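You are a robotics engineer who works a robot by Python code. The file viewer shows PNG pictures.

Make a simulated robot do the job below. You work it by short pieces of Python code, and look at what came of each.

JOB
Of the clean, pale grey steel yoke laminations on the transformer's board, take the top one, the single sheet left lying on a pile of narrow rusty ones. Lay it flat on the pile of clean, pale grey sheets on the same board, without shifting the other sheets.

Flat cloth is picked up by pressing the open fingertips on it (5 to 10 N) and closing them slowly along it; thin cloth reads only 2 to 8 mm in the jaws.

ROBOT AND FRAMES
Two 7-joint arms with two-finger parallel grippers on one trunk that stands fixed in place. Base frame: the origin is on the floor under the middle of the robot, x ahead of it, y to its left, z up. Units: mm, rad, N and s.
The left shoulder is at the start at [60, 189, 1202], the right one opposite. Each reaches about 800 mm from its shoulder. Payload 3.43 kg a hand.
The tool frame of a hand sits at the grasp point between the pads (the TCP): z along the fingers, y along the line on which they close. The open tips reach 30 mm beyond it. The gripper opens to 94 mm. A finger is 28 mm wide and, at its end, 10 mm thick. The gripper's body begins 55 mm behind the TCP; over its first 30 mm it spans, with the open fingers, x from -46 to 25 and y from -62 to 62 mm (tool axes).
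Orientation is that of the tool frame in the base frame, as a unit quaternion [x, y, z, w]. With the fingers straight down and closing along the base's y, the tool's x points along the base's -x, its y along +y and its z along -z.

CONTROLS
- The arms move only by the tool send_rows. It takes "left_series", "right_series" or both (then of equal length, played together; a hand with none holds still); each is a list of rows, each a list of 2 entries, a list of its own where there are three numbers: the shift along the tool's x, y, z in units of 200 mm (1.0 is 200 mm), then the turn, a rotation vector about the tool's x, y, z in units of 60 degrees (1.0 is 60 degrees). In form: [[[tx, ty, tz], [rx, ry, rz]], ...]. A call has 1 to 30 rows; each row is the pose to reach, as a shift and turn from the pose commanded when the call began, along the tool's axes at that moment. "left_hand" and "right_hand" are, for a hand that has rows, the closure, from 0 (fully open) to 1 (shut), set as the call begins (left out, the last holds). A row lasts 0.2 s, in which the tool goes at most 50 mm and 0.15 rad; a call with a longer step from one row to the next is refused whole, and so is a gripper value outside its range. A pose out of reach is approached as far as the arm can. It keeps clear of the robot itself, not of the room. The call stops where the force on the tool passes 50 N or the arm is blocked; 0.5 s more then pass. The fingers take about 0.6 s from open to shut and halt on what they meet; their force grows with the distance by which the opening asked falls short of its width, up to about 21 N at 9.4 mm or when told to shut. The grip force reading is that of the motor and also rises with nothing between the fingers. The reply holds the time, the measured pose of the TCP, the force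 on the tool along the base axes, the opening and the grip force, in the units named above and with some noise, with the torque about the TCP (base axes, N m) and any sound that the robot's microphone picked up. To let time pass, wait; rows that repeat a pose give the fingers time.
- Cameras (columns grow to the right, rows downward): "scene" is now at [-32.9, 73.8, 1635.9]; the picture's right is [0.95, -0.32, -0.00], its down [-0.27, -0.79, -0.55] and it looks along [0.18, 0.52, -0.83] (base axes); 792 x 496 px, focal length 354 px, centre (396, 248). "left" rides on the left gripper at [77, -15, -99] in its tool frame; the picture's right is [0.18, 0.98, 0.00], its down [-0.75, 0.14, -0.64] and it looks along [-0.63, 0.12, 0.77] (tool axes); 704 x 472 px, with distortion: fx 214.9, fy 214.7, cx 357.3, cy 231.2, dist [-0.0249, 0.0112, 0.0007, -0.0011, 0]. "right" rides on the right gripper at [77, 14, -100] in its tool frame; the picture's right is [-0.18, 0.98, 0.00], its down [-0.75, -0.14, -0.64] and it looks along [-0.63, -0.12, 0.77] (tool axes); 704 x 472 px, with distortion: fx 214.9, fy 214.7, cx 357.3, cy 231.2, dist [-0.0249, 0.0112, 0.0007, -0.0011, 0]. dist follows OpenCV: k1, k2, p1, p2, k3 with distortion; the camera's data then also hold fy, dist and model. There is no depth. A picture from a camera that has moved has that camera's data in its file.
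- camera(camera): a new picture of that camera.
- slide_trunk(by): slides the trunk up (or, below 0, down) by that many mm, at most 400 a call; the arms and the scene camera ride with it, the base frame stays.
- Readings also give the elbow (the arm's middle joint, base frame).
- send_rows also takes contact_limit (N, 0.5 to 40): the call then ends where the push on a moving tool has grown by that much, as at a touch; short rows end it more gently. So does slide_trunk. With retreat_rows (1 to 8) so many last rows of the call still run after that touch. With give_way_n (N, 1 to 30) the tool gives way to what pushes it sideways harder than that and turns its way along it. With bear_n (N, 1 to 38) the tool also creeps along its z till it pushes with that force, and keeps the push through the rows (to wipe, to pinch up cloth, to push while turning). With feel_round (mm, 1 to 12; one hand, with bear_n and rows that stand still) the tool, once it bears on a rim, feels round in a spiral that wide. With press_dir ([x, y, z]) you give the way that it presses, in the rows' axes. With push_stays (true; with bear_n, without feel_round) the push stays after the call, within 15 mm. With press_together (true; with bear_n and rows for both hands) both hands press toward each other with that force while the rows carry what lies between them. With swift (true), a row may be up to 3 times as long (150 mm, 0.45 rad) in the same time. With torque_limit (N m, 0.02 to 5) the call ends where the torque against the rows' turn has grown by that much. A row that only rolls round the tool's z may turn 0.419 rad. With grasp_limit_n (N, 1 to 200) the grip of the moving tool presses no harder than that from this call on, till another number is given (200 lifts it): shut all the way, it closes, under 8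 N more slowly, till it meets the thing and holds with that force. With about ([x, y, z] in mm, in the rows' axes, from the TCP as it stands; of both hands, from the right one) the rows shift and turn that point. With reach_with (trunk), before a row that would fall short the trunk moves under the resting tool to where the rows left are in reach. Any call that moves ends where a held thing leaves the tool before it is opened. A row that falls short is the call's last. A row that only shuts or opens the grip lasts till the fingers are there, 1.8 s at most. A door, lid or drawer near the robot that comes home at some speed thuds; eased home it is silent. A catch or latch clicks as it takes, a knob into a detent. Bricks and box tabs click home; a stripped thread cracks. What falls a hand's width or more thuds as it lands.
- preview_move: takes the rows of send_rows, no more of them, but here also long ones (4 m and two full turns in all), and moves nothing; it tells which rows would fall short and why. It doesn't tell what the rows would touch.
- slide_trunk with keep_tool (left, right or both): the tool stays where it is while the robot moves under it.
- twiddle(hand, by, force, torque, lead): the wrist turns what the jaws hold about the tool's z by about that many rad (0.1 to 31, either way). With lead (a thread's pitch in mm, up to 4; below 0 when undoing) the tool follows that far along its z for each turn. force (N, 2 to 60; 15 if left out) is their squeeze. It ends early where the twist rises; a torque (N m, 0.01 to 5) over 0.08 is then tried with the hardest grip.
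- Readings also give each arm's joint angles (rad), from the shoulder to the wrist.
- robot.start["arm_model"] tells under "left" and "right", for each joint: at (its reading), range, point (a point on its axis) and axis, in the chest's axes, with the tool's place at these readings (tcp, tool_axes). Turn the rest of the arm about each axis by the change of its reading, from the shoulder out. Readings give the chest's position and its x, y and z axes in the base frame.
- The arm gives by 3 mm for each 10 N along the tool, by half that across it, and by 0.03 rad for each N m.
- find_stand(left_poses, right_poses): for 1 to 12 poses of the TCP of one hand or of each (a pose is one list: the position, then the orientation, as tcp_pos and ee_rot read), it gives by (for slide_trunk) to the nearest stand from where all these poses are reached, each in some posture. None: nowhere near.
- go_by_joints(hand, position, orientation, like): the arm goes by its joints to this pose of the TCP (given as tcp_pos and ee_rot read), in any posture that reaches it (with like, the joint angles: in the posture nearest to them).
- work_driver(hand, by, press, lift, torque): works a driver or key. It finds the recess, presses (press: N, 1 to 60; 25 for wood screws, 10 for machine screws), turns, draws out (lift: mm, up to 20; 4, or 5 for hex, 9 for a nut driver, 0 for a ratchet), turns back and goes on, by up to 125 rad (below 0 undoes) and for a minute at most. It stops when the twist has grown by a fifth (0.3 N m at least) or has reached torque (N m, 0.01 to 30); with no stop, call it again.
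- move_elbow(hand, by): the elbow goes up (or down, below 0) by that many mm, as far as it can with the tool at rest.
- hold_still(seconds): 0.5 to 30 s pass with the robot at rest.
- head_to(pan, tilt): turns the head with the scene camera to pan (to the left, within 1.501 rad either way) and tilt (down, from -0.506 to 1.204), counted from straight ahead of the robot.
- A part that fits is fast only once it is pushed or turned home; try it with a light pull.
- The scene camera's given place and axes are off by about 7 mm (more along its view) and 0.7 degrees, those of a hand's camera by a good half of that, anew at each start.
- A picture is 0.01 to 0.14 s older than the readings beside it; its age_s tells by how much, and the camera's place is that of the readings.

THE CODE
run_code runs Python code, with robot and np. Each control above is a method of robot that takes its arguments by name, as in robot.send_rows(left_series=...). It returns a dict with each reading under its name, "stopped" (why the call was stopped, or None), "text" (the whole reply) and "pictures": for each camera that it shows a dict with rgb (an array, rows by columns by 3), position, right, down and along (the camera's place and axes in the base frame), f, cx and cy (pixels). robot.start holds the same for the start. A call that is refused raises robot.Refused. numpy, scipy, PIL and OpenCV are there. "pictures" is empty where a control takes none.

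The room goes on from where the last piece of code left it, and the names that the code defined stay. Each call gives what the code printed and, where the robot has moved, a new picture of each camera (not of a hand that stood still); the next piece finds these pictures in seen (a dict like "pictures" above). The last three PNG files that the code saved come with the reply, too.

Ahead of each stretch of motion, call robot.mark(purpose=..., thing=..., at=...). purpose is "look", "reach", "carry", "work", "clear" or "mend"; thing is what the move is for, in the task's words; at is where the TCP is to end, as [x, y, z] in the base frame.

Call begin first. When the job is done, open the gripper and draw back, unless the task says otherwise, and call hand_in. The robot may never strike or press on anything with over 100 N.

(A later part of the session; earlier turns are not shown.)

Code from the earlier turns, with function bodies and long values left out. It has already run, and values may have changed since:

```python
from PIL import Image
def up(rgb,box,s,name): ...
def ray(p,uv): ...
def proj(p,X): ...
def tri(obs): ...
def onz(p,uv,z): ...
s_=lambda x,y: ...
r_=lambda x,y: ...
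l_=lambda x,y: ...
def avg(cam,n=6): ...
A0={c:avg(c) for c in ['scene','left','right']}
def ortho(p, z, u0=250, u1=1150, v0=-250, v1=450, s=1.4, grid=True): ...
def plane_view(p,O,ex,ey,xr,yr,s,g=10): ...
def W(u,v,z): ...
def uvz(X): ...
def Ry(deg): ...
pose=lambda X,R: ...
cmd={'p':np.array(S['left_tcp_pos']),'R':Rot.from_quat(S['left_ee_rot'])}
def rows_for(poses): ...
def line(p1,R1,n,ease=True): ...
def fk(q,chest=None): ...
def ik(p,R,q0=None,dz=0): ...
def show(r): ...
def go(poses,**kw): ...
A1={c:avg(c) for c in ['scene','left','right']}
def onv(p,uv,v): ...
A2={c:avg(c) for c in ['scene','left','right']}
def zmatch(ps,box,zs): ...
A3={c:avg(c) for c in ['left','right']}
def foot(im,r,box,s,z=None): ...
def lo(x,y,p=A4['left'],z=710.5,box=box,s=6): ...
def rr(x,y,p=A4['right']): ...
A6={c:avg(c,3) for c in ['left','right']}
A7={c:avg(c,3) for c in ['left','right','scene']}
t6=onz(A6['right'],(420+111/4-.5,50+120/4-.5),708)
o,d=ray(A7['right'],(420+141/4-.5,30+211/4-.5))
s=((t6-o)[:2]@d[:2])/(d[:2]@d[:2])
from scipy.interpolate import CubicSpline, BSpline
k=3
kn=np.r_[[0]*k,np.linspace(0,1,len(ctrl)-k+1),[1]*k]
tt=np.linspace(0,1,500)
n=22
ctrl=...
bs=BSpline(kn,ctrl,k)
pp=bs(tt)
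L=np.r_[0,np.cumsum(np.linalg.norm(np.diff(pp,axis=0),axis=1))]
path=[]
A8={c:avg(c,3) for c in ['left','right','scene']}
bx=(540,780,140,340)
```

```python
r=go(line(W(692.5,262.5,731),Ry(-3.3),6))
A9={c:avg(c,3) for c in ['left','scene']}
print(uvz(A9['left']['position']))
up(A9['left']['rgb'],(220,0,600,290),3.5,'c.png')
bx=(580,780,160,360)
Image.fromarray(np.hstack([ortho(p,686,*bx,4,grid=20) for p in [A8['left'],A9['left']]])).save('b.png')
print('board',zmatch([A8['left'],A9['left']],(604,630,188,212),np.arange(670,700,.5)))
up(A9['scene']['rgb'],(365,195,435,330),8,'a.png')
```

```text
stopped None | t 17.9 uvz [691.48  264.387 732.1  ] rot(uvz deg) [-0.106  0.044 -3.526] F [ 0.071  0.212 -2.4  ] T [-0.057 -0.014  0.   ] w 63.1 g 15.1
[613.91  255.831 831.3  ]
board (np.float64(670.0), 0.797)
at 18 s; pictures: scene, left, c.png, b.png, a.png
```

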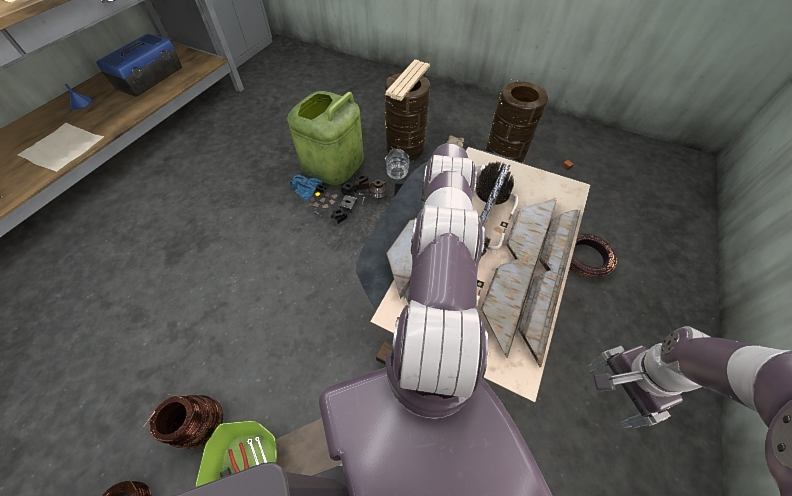

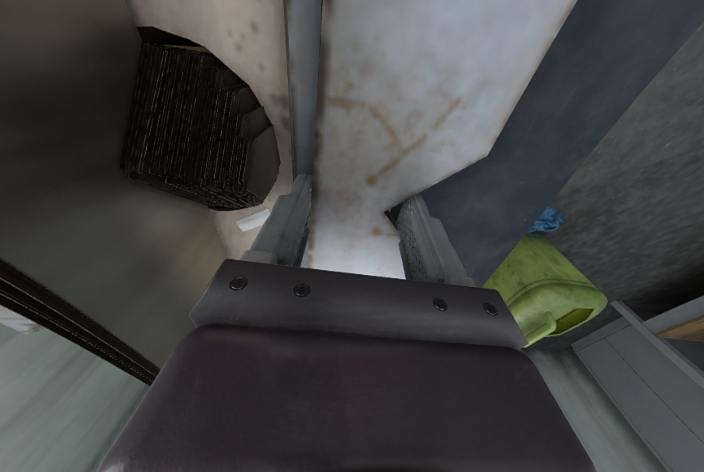

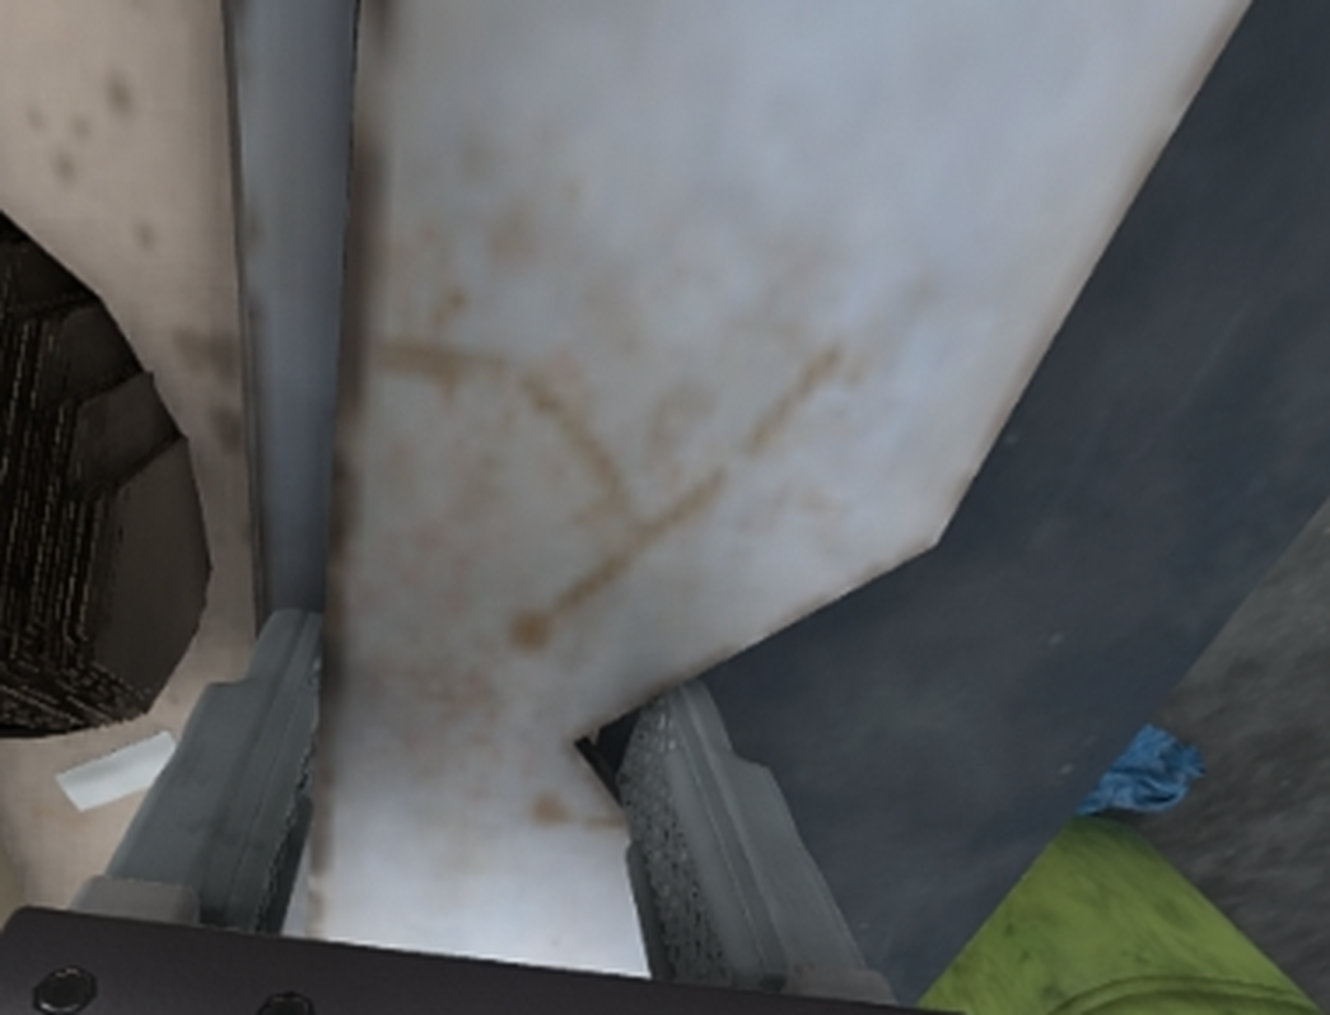

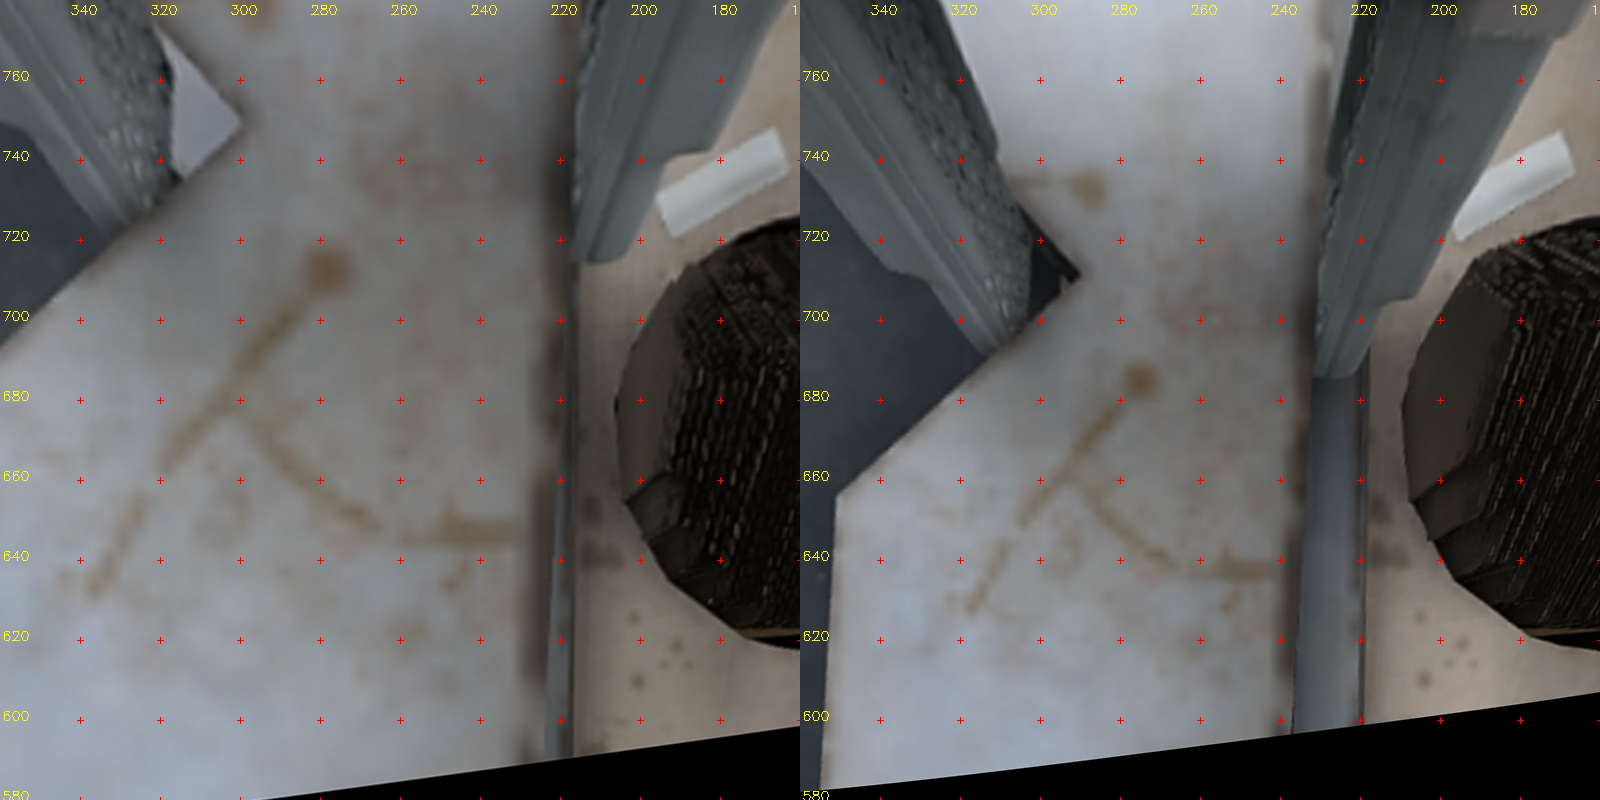

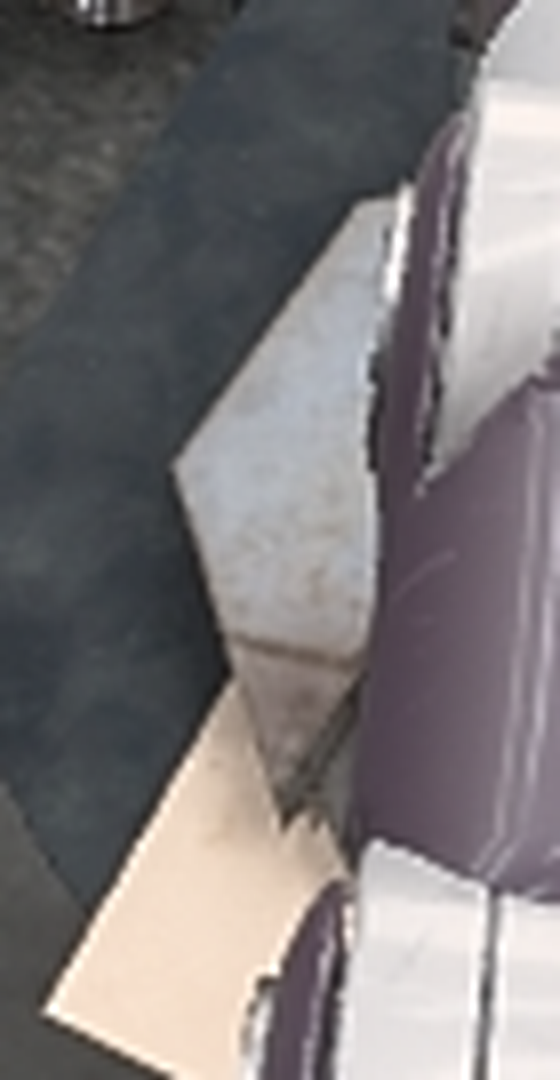

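```python
zs=[727,724]+list(np.arange(723,707,-1.0))
r=go([(W(692.5,261.3,z),Ry(-3.2)) for z in zs],contact_limit=2.0)
print(r['text'])
A10={c:avg(c,3) for c in ['left','scene']}
up(A10['left']['rgb'],(220,0,600,290),3.5,'c.png')
up(A10['scene']['rgb'],(365,195,435,330),8,'a.png')
```

```text
stopped stopped in row 5 (left hand): the force on the tool changed by as much as was asked; the commanded pose now lies on the row's line, as far along as the tool got | t 19.4 uvz [694.167 261.276 723.7  ] rot(uvz deg) [-0.168  0.194 -3.526] F [-0.141 -0.424 -2.5  ] T [-0.049  0.035  0.   ] w 63.1 g 14.6
time_s: 19.4
left_tcp_pos: [306.1, 675.6, 723.7]
left_ee_rot: [-0.354, 0.935, -0.002, -0.001]
left_ft_force: [0.2, -0.4, -2.5]
left_ft_torque: [-0.06, -0.01, 0.0]
left_width: 63.1
left_finger_force: 14.6
left_joint angles: [1.105, 1.555, 0.073, 0.656, 0.002, 0.855, -0.38]
left_elbow: [199.9, 471.0, 1084.2]
right_tcp_pos: [406.0, 82.4, 863.7]
right_ee_rot: [0.0, 1.0, -0.002, -0.001]
right_ft_force: [0.4, 0.0, 0.0]
right_ft_torque: [-0.06, -0.02, -0.01]
right_width: 94.1
right_finger_force: 0.1
right_joint angles: [-0.661, 0.737, 0.372, 1.477, 0.002, 0.557, 0.66]
right_elbow: [269.4, -27.4, 1279.0]
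left joints allow a turn about the tool's z of: [2.618, -3.316]
trunk travel left (down, up): [-695.0, 295.0]
chest position: [2.0, 3.5, 1122.2]
chest axes: [[1.0, 0.0, -0.0018], [0.0, 1.0, -0.0027], [0.0018, 0.0027, 1.0]]
head pan, tilt: [1.241, 0.981]
stopped in row 5 (left hand): the force on the tool changed by as much as was asked; the commanded pose now lies on the row's line, as far along as the tool got
at 19 s; pictures: scene, left, c.png, a.png
```

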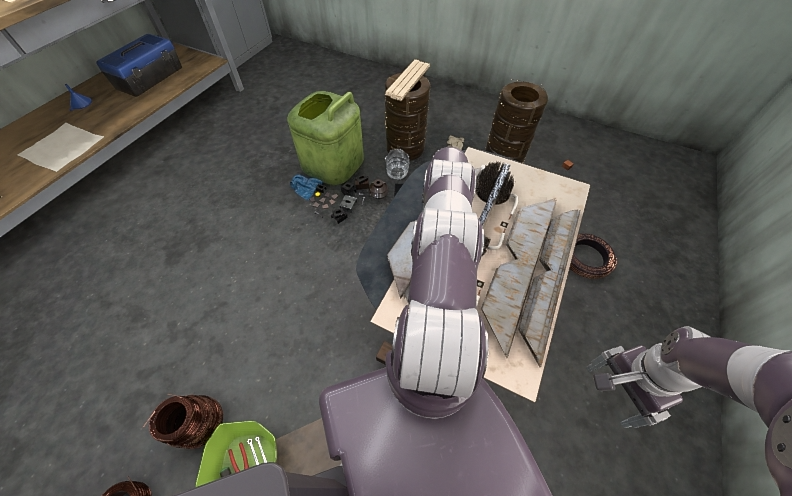

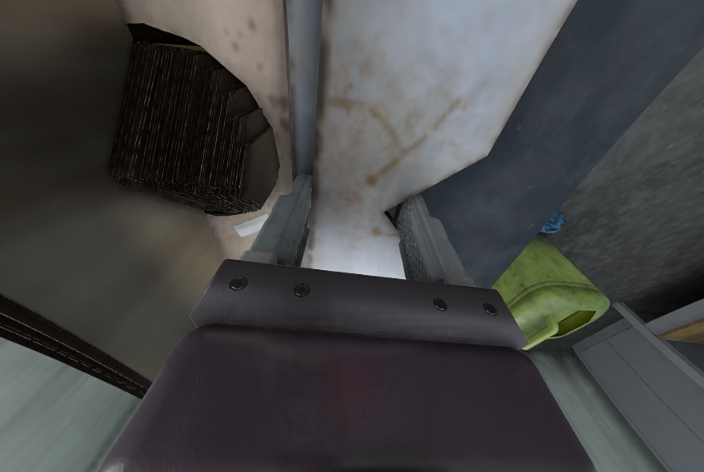

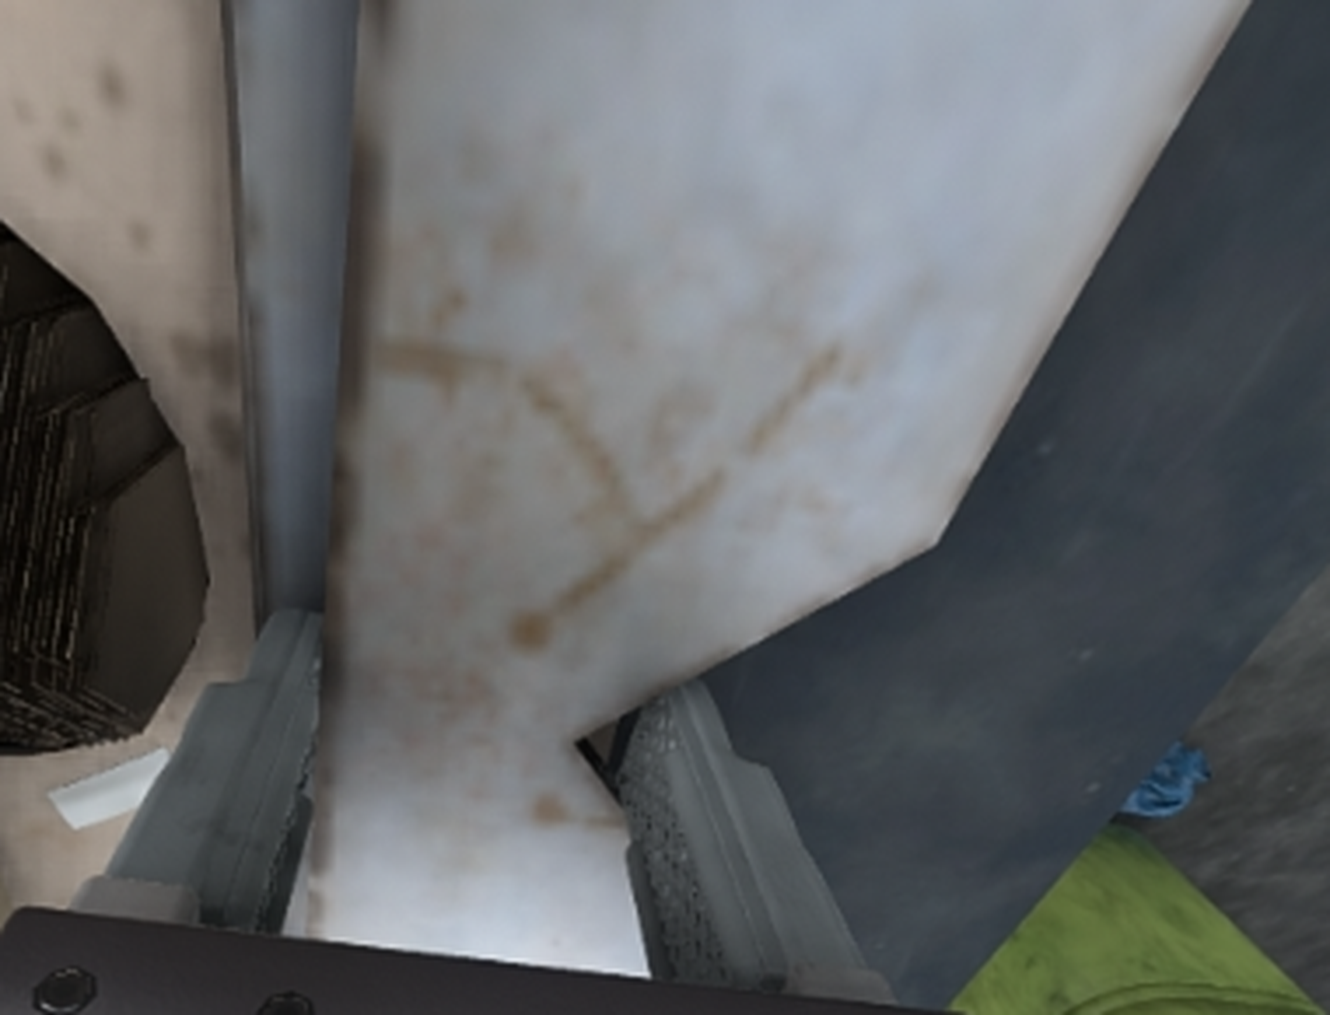

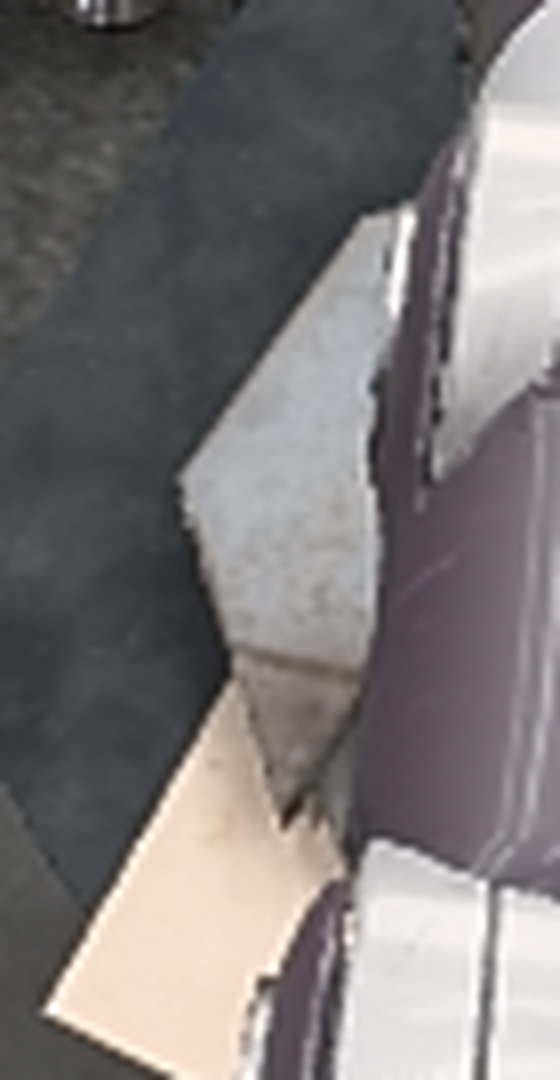

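```python
cmd['p']=W(692.5,261.3,723);cmd['R']=Ry(-3.2)
r=go([(W(692.5,261.3,z),Ry(-3.2)) for z in np.arange(722,709,-1.0)],contact_limit=3.5)
A11={c:avg(c,3) for c in ['left','scene']}
up(A11['left']['rgb'],(220,0,600,290),3.5,'c.png')
up(A11['scene']['rgb'],(365,195,435,330),8,'a.png')
```

```text
stopped stopped in row 4 (left hand): the force on the tool changed by as much as was asked; the commanded pose now lies on the row's line, as far along as the tool got | t 20.7 uvz [694.167 261.135 723.6  ] rot(uvz deg) [-0.062  0.15  -3.526] F [-0.283  0.424 -0.8  ] T [-0.085 -0.014  0.04 ] w 63.1 g 14.4
at 21 s; pictures: scene, c.png, a.png
```

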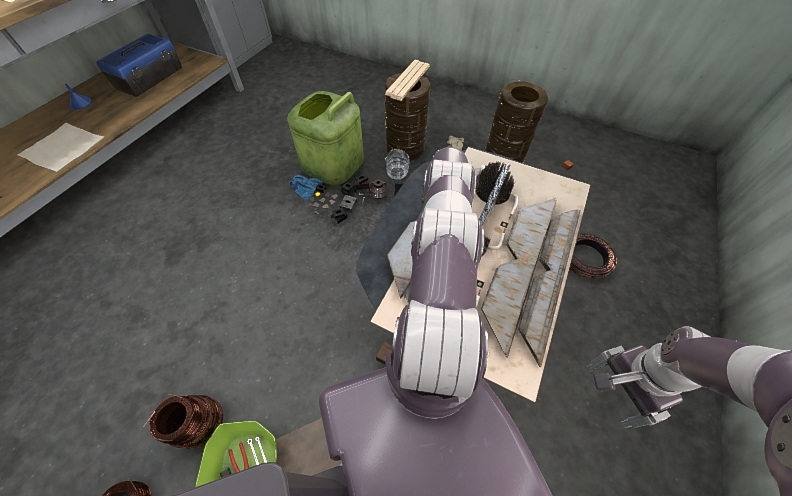

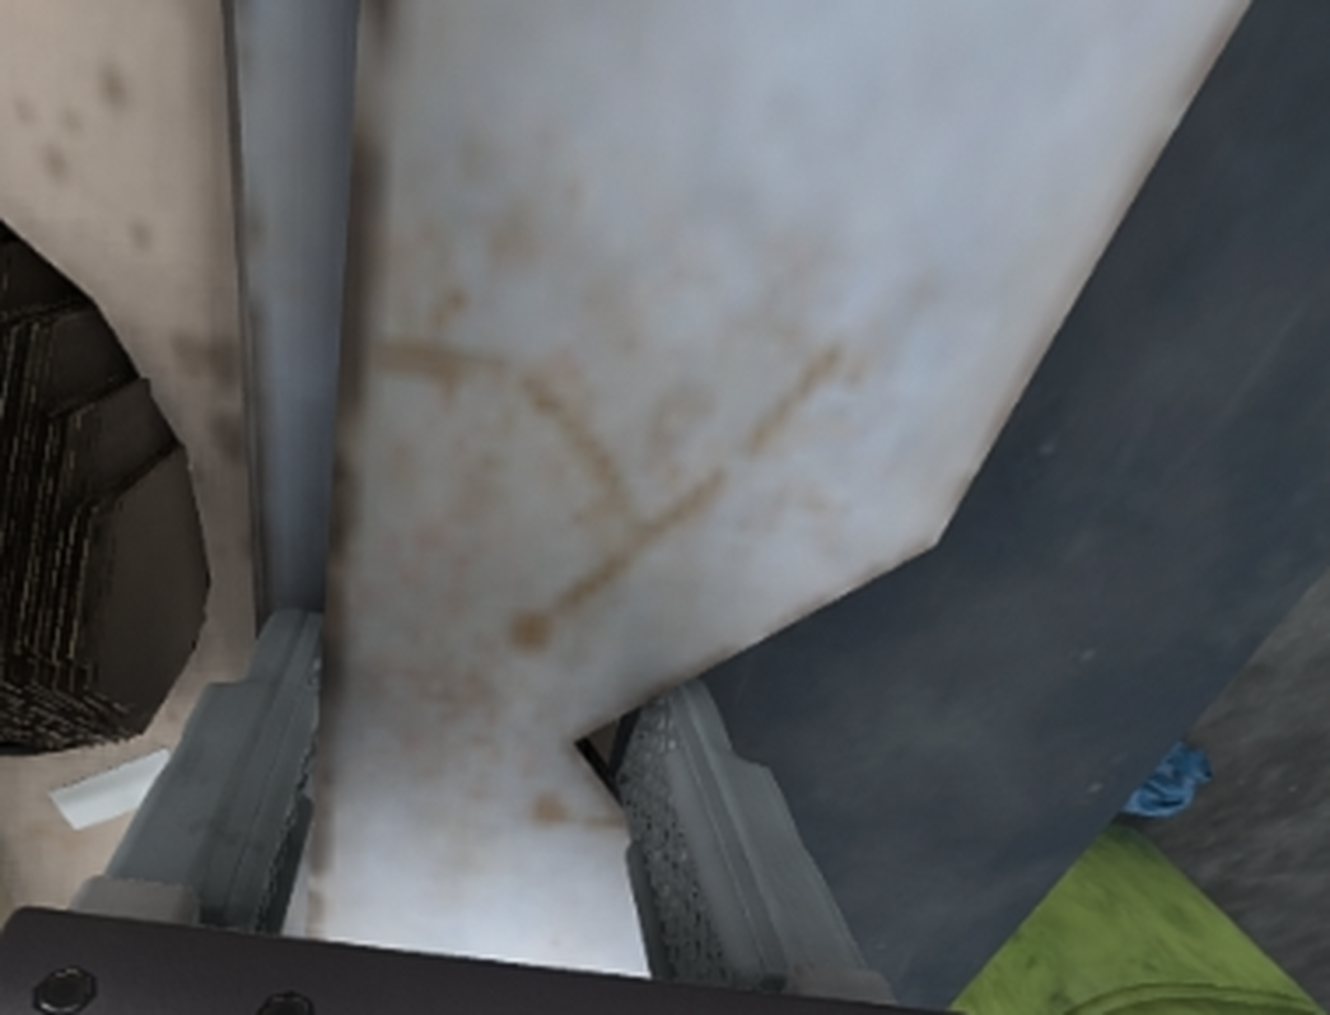

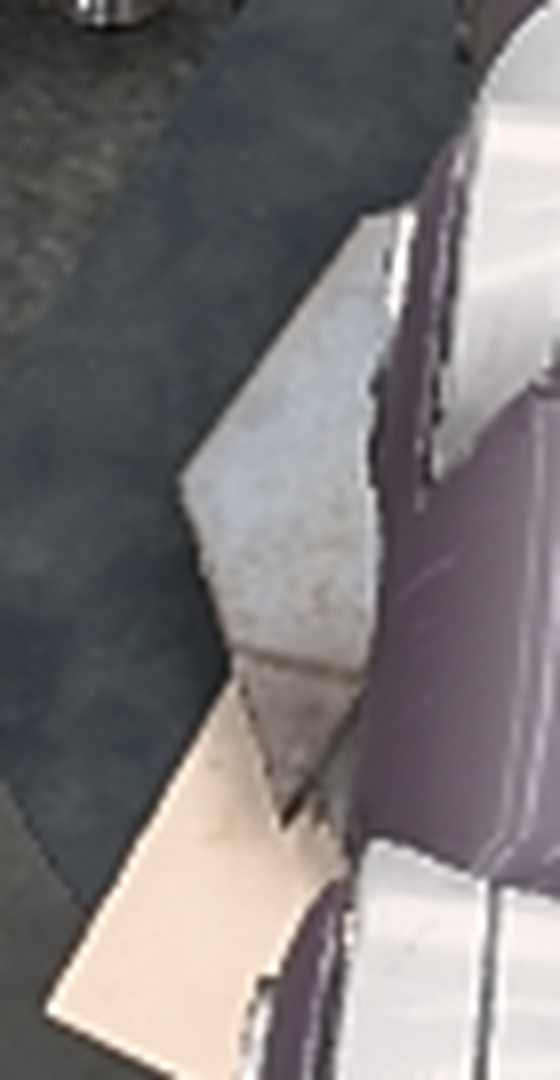

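```python
cmd['p']=W(692.5,261.3,722.6);cmd['R']=Ry(-3.2)
robot.mark(purpose='clear',thing='pale grey sheet on the pile of clean pale grey sheets',at=list(map(float,W(692.5,261.3,890))))
r=go([(W(692.5,261.3,723.5),Ry(-3.2))])
r=go([(W(692.5,261.3,723.5),Ry(-3.2))]*2,left_hand=1-71/94)
print(r['text'])
A12={c:avg(c,3) for c in ['left','scene']}
up(A12['left']['rgb'],(220,0,600,290),3.5,'c.png')
up(A12['scene']['rgb'],(365,195,435,330),8,'a.png')
```

```text
stopped None | t 21.2 uvz [692.258 262.478 721.9  ] rot(uvz deg) [-0.106  0.044 -3.311] F [ 0.919  0.354 -2.3  ] T [-0.078  0.021  0.02 ] w 63.1 g 14.4
stopped None | t 22.1 uvz [691.692 262.619 723.5  ] rot(uvz deg) [ 0.124 -0.3   -3.164] F [-0.141  0.424 -0.7  ] T [-0.014 -0.028  0.   ] w 70.7 g 0.0
time_s: 22.1
left_tcp_pos: [303.4, 674.8, 723.5]
left_ee_rot: [-0.357, 0.934, 0.002, 0.002]
left_ft_force: [-0.4, 0.2, -0.7]
left_mean force: [-0.03, 0.19, -0.65]
left_ft_torque: [0.01, -0.03, 0.0]
left_width: 70.7
left_finger_force: 0.0
left_joint angles: [1.105, 1.541, 0.084, 0.672, -0.002, 0.84, -0.374]
left_elbow: [202.5, 471.0, 1083.0]
right_tcp_pos: [406.0, 82.4, 863.7]
right_ee_rot: [0.0, 1.0, -0.002, -0.001]
right_ft_force: [-0.6, 0.0, -0.4]
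right_mean force: [-0.03, -0.08, -0.15]
right_ft_torque: [0.02, -0.01, -0.02]
right_width: 94.1
right_finger_force: 0.1
right_joint angles: [-0.661, 0.737, 0.372, 1.475, 0.002, 0.557, 0.66]
right_elbow: [265.7, -25.9, 1280.1]
left joints allow a turn about the tool's z of: [2.618, -3.316]
trunk travel left (down, up): [-696.0, 294.0]
chest position: [1.9, 3.2, 1122.2]
chest axes: [[1.0, 0.0, -0.0017], [0.0, 1.0, -0.0024], [0.0017, 0.0024, 1.0]]
head pan, tilt: [1.241, 0.981]
at 22 s; pictures: scene, left, c.png, a.png
```

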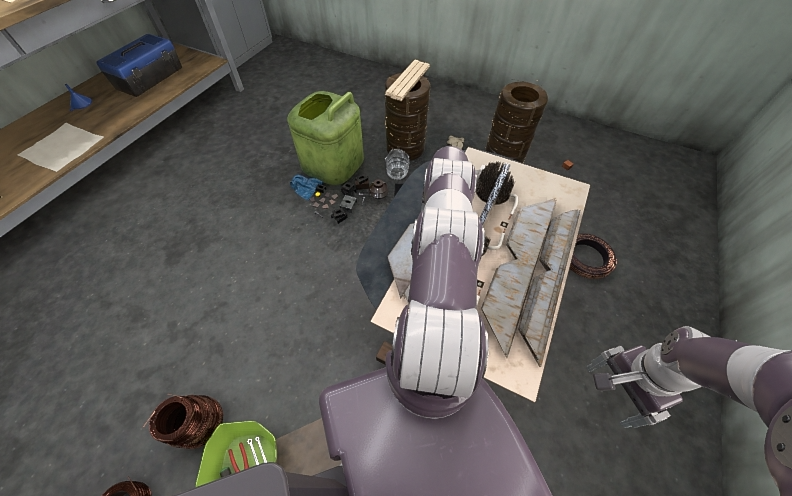

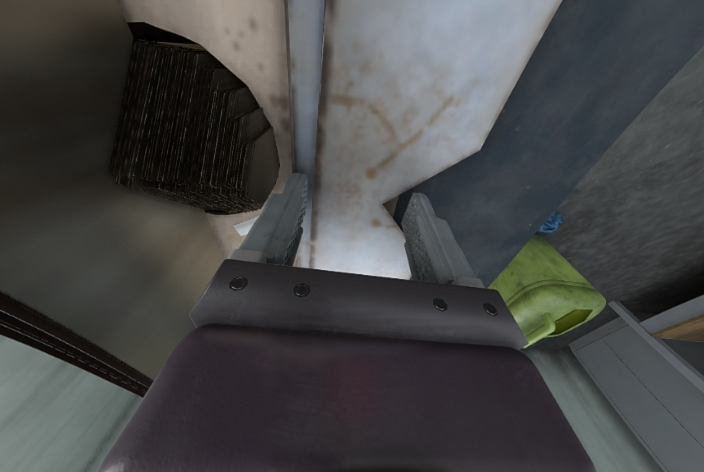

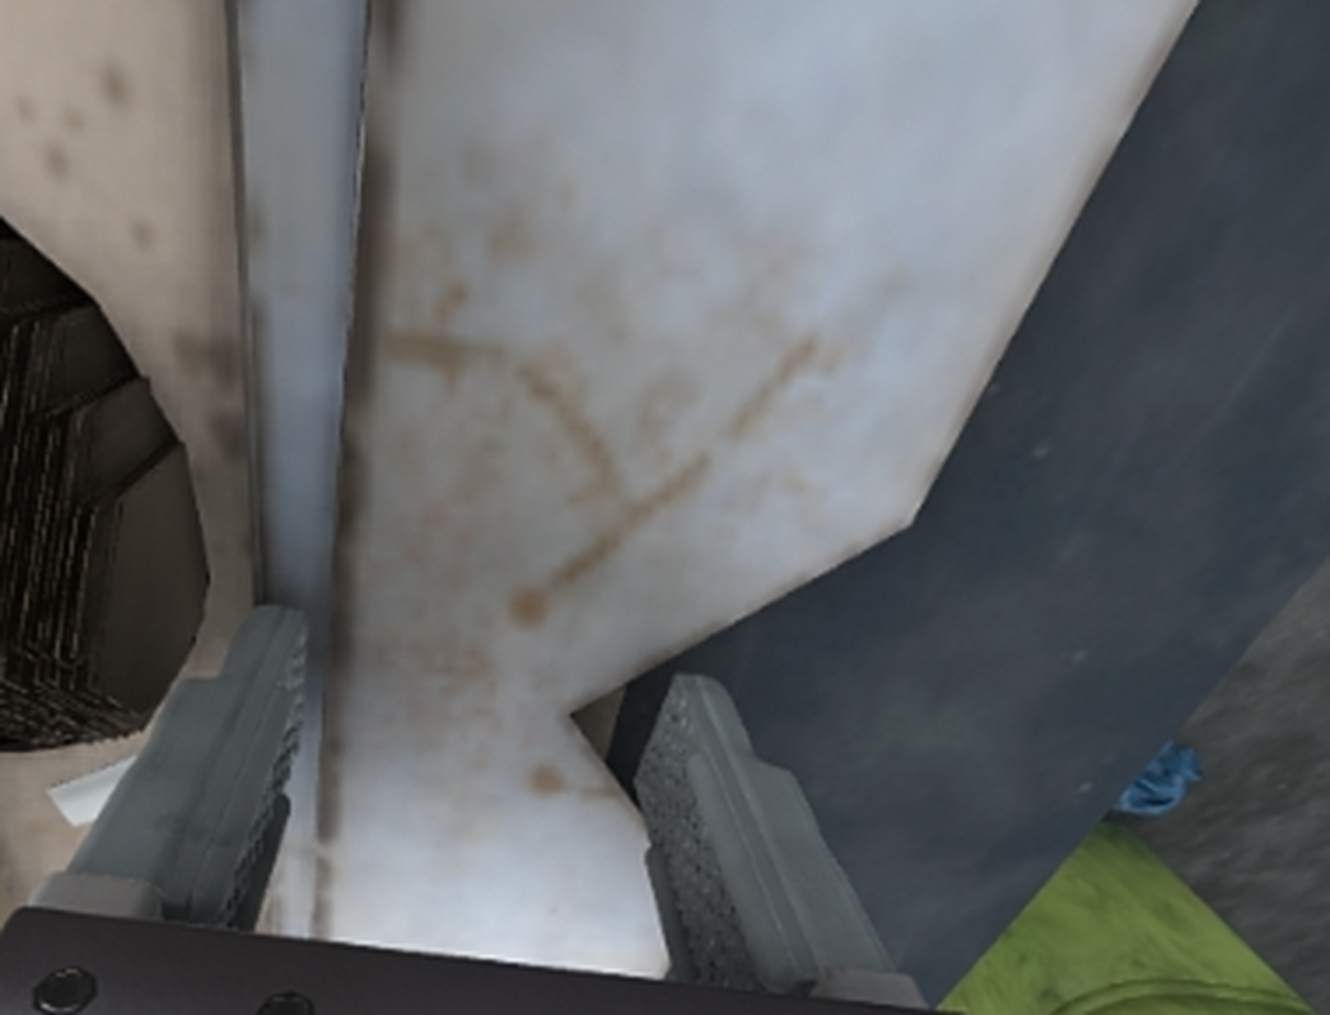

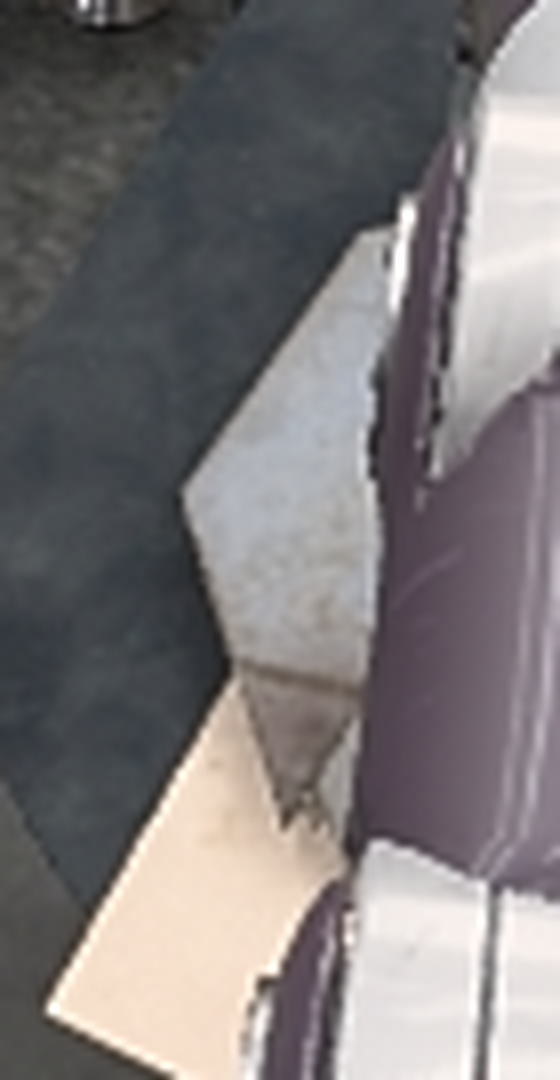

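```python
robot.mark(purpose='clear',thing='pale grey sheet on the pile of clean pale grey sheets',at=list(map(float,W(640,270,915))))
r=go([(W(692.5,261.3,z),Ry(-3.2)) for z in (732,750,775)])
r=go(line(W(640,270,915),Ry(-3.2),6),left_hand=0.0)
A13={c:avg(c,4) for c in ['left','scene','right']}
bx=(370,1010,170,360)
Image.fromarray(np.hstack([ortho(p,694,*bx,2.1,grid=20) for p in [A7['scene'],A13['scene'],A0['left'],A13['left']]])).save('b.png')
bx=(360,960,-160,60)
Image.fromarray(np.hstack([ortho(p,705,*bx,1.8,grid=20) for p in [A2['right'],A13['right'],A0['scene'],A13['scene']]])).save('a.png')
```

```text
stopped None | t 23.0 uvz [691.975 263.185 775.5  ] rot(uvz deg) [ 0.23  -0.343 -3.164] F [-0.141  0.283  0.5  ] T [-0.007 -0.007  0.   ] w 70.7 g 0.1
stopped None | t 24.7 uvz [639.932 269.832 915.6  ] rot(uvz deg) [ 0.274 -0.237 -3.164] F [-0.636 -0.636  0.4  ] T [ 0.028  0.014 -0.02 ] w 93.8 g 0.1
at 25 s; pictures: scene, left, b.png, a.png
```

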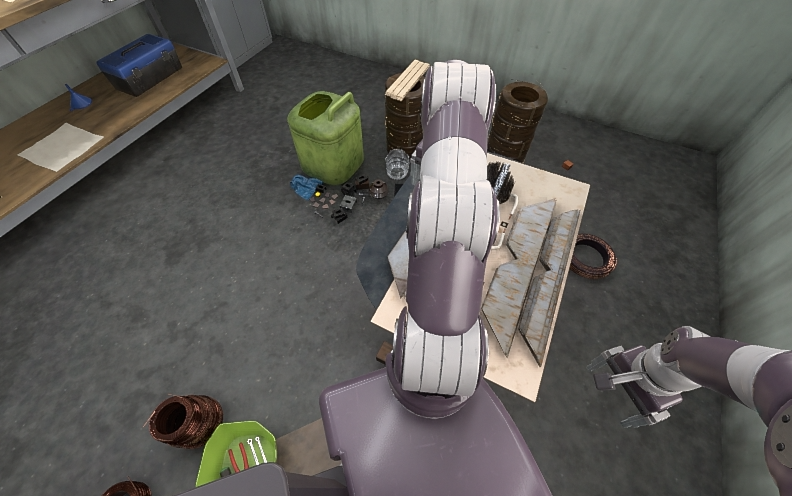

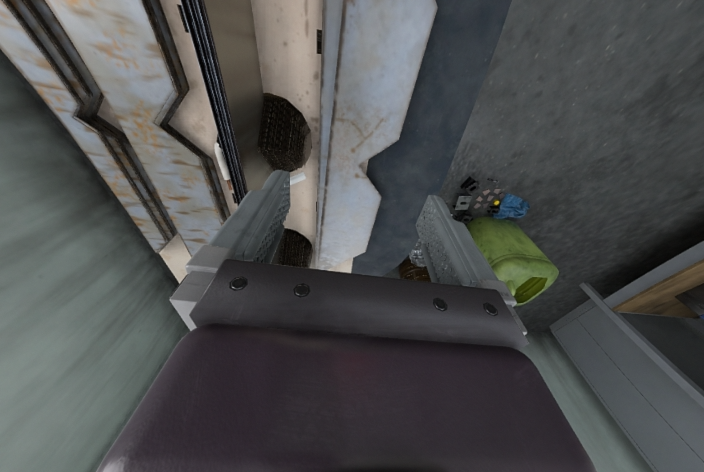

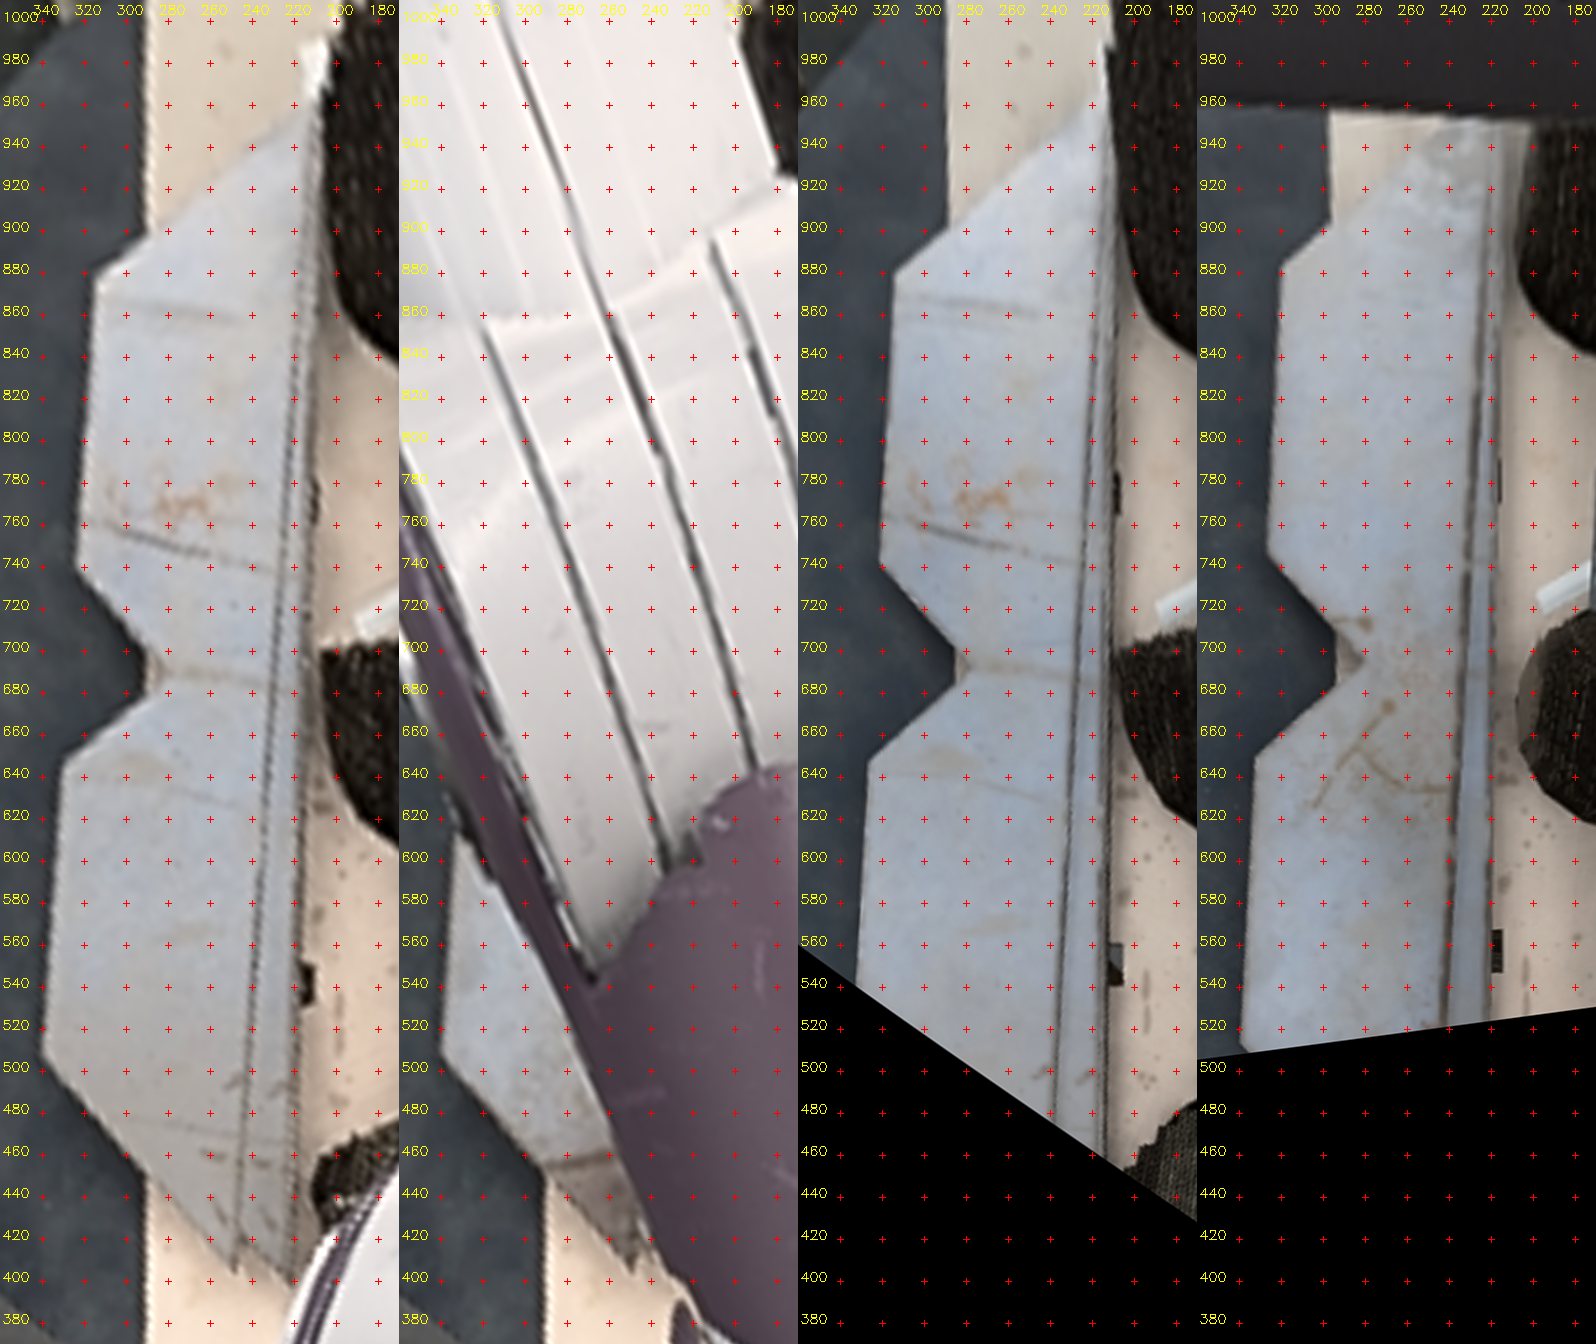

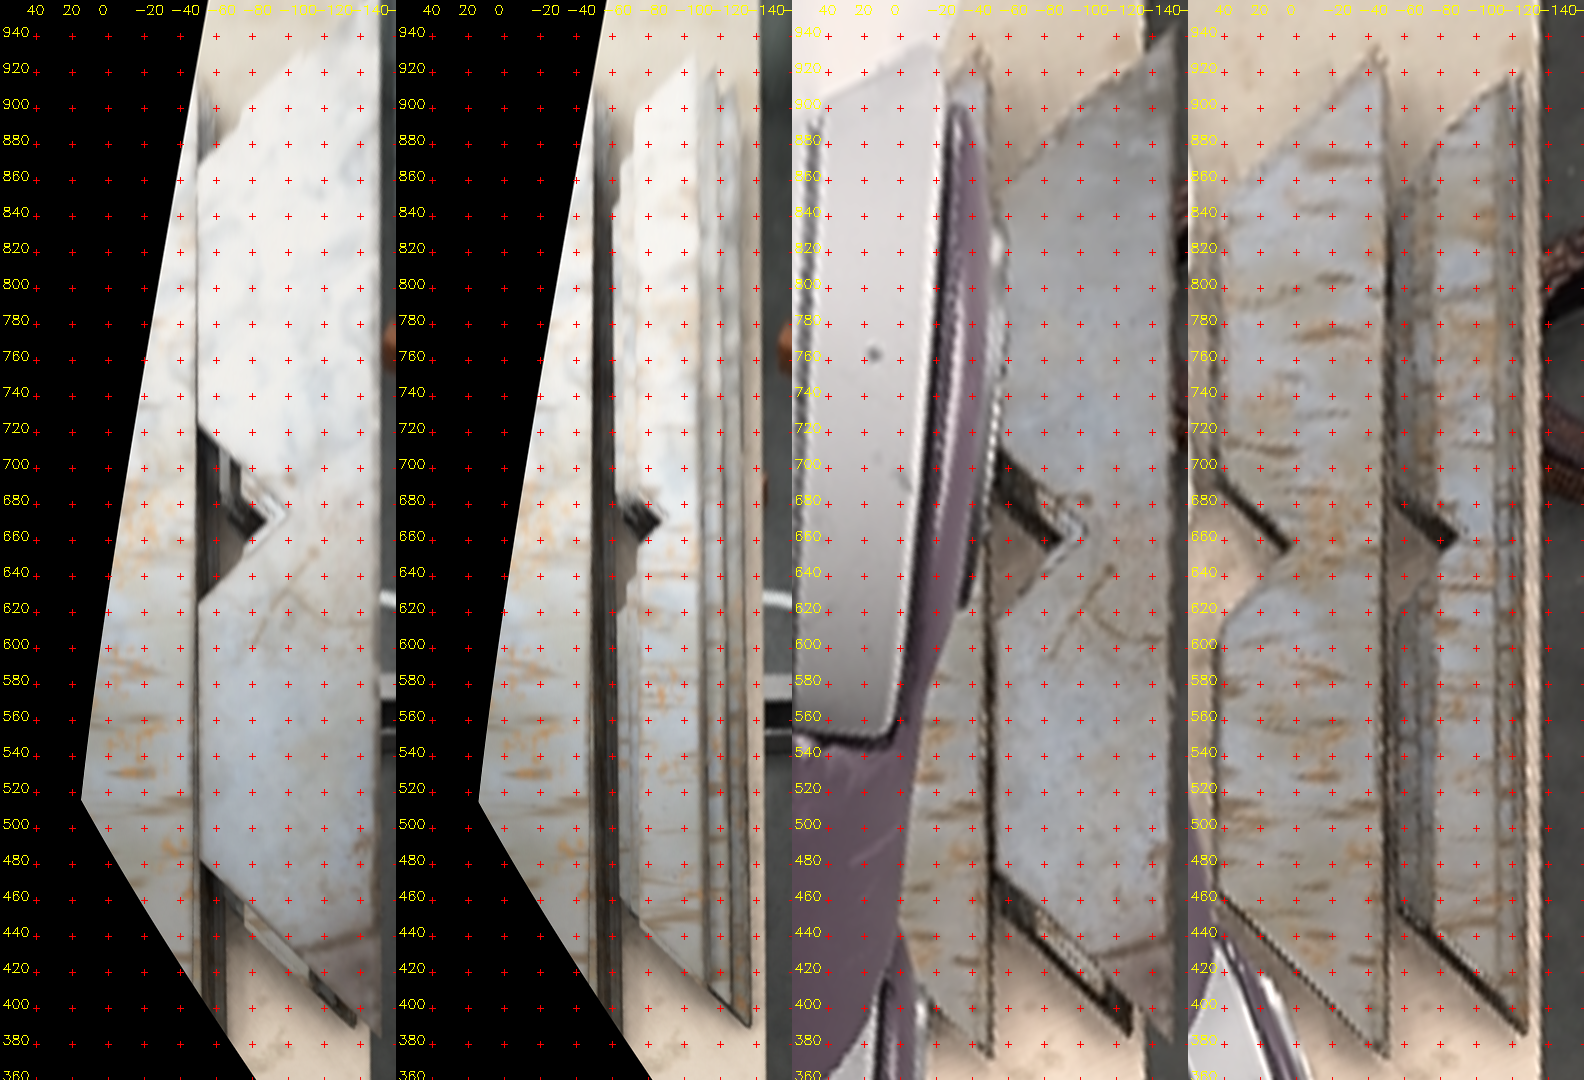

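Request:
hand_in()

```text
Handed in.
```

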